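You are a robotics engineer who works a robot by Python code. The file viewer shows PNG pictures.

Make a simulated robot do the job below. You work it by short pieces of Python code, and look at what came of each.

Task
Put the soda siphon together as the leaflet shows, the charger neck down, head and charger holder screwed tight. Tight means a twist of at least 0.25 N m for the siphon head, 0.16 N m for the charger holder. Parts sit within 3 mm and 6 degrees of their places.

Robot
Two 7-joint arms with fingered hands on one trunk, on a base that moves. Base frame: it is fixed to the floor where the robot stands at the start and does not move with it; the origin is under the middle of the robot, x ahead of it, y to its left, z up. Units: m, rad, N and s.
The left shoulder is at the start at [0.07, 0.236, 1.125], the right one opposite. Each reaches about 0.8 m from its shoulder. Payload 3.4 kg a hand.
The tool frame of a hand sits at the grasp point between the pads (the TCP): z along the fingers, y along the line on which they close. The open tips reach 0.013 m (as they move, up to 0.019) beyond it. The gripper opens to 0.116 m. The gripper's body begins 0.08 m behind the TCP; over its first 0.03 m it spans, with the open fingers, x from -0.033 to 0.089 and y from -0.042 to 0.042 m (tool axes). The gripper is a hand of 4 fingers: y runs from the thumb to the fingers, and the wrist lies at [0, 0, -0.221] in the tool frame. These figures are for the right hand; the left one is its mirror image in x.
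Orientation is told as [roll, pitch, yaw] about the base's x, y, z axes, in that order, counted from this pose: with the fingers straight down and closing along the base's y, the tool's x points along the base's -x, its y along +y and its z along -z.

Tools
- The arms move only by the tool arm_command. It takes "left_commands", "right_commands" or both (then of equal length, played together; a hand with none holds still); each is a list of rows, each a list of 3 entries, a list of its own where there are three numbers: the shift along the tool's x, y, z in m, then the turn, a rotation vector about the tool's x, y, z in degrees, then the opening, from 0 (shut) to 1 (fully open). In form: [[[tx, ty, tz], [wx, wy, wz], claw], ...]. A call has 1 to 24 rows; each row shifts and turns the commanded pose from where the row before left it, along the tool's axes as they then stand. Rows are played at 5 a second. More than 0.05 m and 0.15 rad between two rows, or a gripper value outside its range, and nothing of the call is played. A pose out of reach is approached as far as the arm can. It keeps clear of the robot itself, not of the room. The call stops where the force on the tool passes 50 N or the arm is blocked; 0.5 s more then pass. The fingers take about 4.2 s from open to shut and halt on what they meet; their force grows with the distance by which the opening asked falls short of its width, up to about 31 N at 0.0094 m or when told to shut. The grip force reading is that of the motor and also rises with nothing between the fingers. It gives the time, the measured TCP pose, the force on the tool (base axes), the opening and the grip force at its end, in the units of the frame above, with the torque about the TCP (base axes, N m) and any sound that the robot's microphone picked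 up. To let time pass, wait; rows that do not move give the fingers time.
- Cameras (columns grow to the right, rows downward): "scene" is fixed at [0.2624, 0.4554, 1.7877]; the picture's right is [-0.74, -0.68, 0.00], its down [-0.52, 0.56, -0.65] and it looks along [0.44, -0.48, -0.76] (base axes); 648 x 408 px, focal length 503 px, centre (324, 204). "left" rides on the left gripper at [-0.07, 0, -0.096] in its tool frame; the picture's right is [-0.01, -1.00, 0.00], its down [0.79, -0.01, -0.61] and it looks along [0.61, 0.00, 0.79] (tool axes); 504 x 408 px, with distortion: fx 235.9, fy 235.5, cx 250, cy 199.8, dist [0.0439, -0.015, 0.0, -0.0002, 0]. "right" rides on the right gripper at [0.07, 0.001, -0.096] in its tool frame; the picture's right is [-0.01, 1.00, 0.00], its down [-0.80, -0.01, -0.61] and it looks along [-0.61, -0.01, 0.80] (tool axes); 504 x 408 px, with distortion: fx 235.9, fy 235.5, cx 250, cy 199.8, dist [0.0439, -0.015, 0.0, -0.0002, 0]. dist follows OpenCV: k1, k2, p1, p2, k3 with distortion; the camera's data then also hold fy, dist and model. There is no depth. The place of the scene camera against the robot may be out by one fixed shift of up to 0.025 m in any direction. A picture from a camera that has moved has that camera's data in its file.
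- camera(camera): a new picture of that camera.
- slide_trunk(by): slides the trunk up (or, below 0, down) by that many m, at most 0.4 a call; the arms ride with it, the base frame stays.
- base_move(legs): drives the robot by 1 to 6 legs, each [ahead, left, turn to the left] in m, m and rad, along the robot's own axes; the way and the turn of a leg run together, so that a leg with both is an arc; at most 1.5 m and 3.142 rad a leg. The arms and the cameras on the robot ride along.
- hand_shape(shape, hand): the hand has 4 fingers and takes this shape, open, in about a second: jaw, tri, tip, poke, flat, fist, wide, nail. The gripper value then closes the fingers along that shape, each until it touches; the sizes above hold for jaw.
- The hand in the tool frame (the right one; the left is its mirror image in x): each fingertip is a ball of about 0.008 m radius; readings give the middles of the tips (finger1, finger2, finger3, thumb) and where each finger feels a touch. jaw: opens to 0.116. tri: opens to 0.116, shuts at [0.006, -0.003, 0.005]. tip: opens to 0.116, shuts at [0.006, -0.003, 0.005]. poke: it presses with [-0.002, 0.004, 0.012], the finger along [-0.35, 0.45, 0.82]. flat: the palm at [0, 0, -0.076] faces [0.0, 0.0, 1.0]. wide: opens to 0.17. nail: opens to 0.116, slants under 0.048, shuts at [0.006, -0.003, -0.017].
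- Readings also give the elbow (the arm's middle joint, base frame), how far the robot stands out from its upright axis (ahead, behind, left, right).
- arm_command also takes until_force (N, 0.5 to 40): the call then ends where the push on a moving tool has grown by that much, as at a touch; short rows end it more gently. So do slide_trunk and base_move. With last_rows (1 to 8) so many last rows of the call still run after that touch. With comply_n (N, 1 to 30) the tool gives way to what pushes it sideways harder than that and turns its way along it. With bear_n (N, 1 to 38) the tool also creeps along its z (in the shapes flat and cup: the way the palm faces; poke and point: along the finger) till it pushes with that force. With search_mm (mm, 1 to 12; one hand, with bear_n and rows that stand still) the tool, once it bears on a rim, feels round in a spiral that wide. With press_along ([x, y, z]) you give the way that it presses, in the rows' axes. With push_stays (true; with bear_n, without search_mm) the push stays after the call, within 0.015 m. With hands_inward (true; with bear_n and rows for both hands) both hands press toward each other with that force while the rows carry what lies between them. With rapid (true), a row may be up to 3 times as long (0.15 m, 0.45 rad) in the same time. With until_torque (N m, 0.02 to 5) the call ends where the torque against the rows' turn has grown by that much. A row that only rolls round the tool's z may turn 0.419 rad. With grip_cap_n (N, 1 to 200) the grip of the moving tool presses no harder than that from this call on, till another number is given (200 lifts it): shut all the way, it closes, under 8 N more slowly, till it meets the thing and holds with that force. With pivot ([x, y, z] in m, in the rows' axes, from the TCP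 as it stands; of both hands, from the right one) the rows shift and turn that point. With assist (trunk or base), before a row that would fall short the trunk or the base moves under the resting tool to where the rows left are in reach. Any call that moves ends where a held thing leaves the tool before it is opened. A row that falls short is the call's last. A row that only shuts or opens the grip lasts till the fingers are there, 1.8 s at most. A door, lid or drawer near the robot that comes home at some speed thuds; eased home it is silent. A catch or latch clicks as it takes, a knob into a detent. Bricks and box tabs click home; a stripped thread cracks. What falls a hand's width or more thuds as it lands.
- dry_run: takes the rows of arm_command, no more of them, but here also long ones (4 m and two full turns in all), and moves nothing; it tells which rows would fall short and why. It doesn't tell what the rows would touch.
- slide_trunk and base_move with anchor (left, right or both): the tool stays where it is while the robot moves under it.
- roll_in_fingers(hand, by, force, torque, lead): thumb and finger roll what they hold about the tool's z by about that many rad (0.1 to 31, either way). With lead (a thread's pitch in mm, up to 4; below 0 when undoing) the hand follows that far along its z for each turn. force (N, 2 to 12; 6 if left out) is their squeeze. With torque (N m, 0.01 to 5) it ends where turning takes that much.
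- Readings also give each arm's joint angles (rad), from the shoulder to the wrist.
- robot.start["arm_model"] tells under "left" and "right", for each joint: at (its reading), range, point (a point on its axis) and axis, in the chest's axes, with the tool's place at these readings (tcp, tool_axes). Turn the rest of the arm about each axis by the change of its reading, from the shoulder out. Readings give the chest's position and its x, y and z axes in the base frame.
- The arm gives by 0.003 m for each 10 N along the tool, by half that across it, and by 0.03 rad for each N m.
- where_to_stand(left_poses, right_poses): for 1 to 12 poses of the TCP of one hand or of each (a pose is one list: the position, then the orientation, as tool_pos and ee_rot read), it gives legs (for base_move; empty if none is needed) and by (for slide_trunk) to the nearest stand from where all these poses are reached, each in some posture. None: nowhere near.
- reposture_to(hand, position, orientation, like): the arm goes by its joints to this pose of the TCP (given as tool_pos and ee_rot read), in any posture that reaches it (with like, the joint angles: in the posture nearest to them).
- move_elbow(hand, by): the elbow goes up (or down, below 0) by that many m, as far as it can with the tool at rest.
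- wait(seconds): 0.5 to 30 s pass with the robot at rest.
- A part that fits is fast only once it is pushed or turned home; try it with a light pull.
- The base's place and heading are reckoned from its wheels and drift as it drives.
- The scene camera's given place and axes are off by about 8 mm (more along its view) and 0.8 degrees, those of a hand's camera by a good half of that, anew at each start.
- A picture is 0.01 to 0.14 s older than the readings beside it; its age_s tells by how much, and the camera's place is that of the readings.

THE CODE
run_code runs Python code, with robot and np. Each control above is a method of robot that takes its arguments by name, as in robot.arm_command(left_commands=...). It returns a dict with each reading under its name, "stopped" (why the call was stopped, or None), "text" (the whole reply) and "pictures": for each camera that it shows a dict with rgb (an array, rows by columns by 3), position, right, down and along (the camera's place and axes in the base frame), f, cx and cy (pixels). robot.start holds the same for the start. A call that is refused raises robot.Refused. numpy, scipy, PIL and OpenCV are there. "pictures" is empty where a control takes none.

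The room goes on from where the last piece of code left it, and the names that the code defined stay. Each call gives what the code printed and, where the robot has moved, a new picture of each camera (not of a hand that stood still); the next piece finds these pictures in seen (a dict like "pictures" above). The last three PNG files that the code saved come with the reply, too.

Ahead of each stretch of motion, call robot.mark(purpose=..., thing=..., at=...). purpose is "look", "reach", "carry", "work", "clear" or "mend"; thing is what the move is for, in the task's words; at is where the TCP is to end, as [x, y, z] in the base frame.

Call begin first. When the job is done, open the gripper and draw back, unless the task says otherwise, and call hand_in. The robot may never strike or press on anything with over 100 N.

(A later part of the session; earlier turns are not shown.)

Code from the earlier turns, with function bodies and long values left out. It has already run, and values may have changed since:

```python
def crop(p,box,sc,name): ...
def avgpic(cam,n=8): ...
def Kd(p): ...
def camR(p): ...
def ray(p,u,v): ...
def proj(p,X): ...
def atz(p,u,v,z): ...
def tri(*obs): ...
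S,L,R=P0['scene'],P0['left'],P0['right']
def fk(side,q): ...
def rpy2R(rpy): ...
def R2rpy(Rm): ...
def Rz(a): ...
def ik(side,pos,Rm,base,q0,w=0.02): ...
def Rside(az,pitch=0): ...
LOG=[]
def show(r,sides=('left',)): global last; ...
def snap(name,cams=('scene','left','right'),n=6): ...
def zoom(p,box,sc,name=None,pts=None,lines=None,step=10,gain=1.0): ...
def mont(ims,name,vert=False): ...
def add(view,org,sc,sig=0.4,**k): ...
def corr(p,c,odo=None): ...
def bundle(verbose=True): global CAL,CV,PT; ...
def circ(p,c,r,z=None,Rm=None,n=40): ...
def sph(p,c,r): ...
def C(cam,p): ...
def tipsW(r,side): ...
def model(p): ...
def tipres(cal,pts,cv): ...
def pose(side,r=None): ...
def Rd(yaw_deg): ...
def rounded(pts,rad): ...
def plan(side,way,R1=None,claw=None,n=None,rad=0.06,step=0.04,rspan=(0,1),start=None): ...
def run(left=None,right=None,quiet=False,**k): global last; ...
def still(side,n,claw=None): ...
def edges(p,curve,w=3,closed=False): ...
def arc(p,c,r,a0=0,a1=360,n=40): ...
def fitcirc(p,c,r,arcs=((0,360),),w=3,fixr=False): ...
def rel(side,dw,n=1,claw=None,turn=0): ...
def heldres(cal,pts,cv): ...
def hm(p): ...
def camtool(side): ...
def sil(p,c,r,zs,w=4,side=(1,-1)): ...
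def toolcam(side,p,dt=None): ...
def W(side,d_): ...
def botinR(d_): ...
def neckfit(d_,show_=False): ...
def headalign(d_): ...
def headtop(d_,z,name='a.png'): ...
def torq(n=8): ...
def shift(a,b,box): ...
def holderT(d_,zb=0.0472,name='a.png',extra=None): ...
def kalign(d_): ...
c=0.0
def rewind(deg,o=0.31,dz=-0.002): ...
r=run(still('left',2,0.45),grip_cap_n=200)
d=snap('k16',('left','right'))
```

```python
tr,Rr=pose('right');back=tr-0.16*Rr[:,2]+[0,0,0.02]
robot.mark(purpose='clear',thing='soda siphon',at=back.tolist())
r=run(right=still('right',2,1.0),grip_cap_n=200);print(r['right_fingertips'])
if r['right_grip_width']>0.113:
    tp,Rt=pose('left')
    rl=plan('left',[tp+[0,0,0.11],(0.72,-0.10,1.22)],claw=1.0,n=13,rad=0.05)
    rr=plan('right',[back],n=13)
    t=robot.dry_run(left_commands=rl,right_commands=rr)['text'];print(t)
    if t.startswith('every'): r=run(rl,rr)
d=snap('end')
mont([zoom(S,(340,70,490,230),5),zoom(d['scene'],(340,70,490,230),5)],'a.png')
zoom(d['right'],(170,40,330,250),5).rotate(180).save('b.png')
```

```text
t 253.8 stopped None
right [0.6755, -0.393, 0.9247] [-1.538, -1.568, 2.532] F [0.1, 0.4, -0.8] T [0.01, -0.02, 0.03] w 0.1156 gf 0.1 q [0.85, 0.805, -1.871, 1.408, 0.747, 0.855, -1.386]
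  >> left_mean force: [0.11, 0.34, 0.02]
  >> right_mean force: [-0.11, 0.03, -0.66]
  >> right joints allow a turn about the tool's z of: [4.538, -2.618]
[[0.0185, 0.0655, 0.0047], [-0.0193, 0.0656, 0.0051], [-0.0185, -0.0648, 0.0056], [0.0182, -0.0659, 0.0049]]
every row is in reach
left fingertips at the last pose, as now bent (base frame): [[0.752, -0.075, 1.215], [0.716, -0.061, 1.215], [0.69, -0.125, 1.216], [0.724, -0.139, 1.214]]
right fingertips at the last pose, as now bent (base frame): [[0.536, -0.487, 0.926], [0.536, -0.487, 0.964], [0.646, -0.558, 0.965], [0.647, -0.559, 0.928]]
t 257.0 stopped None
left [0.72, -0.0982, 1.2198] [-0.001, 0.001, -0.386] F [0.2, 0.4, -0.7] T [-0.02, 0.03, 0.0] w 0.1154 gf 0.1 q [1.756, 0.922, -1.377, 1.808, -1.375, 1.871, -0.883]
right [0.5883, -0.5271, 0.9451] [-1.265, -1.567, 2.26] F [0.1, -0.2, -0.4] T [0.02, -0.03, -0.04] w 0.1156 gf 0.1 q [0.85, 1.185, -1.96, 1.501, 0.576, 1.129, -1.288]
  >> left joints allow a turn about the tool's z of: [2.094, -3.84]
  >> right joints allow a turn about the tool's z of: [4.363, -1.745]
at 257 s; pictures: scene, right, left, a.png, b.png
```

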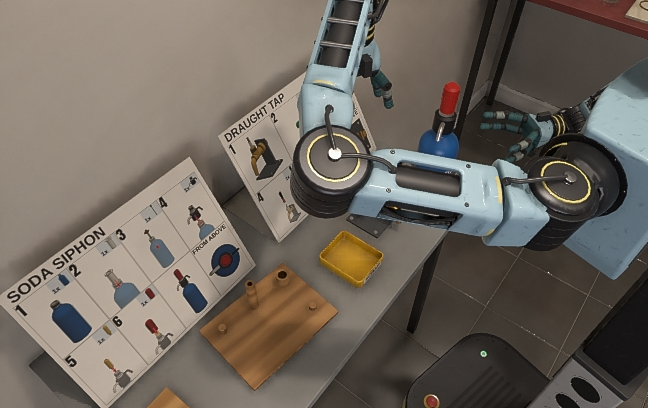

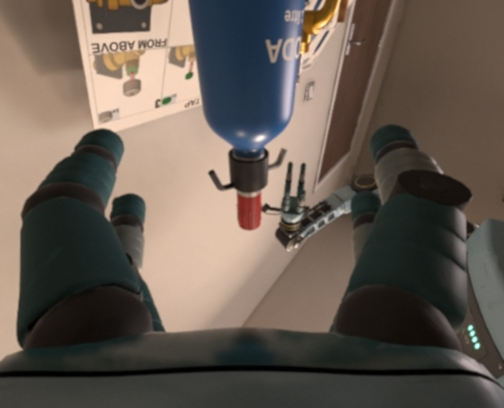

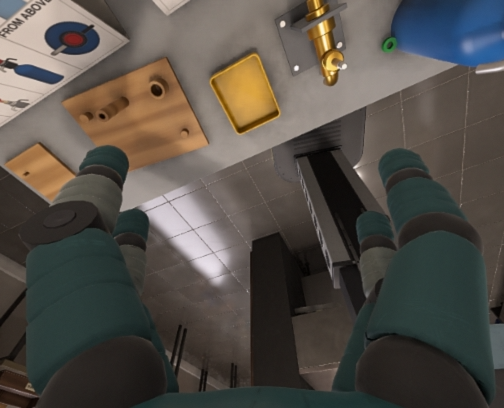

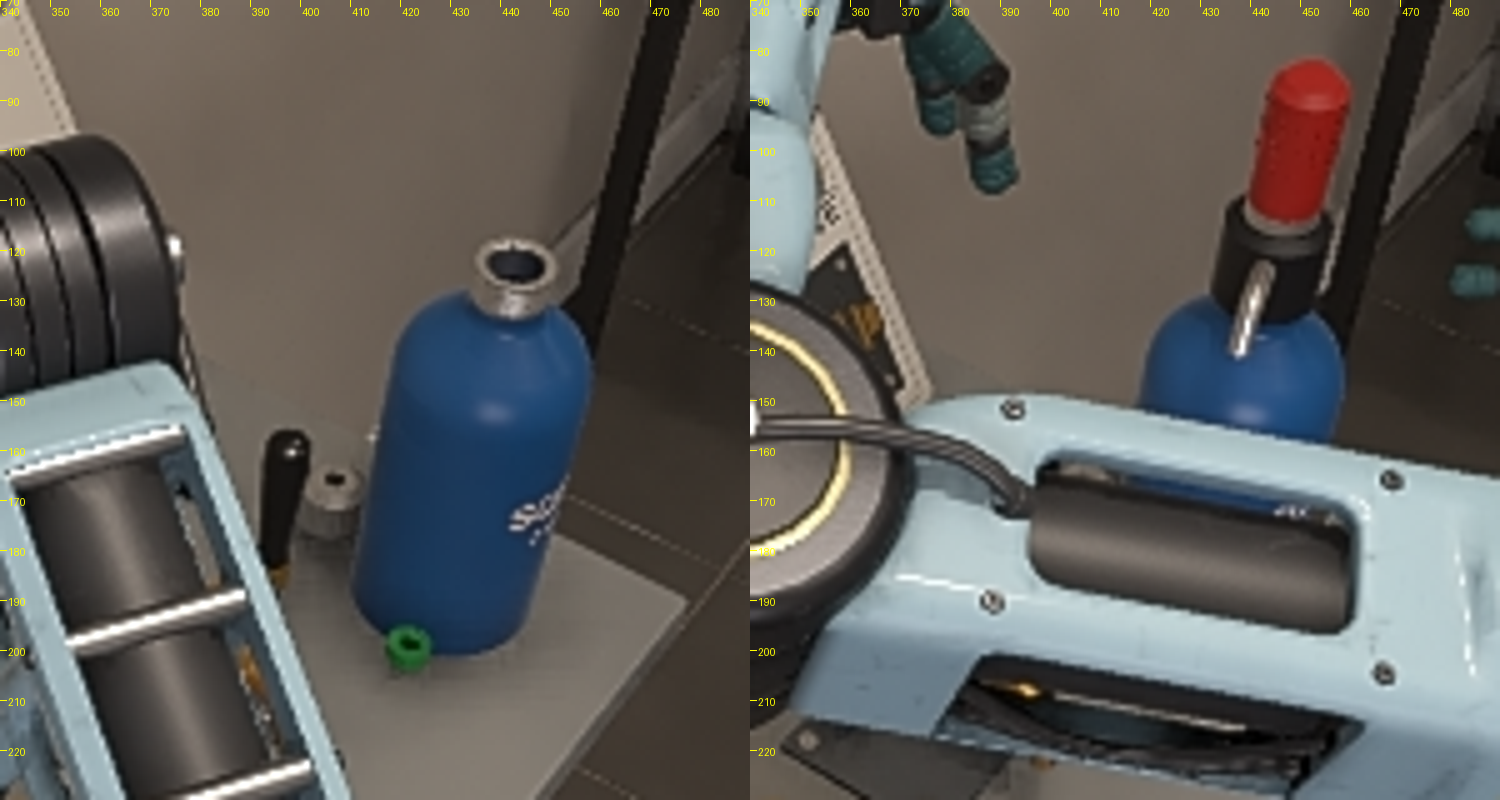

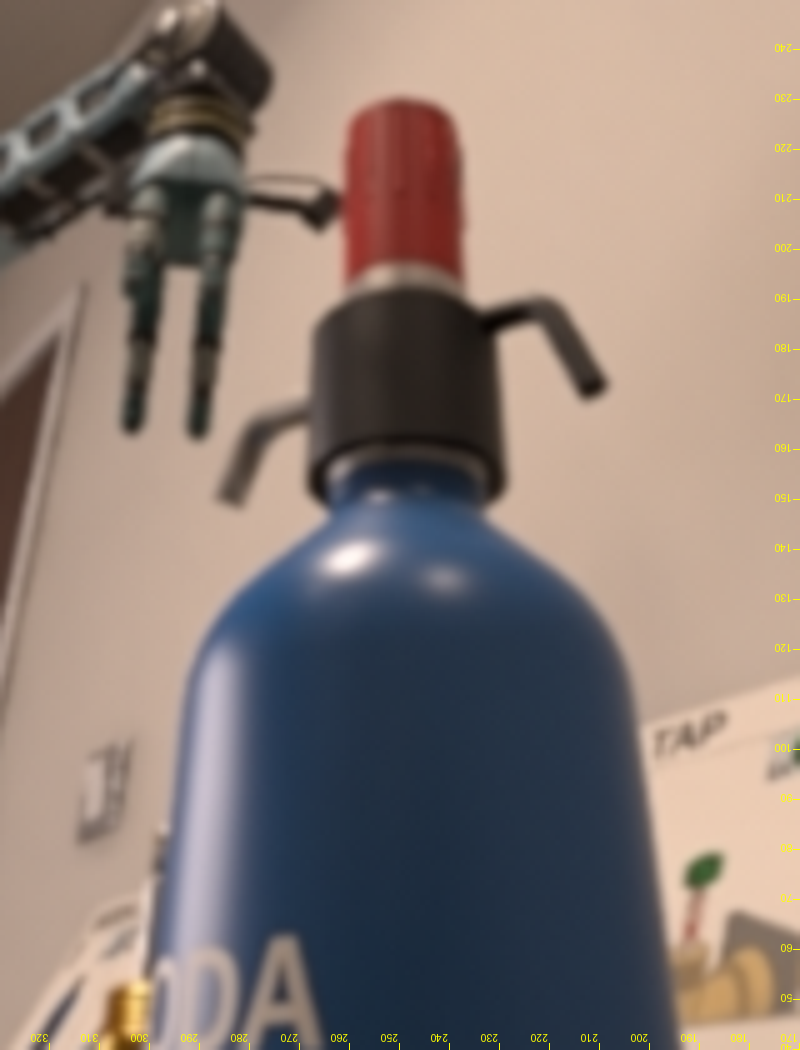

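Request:
hand_in()

```text
Handed in.
```

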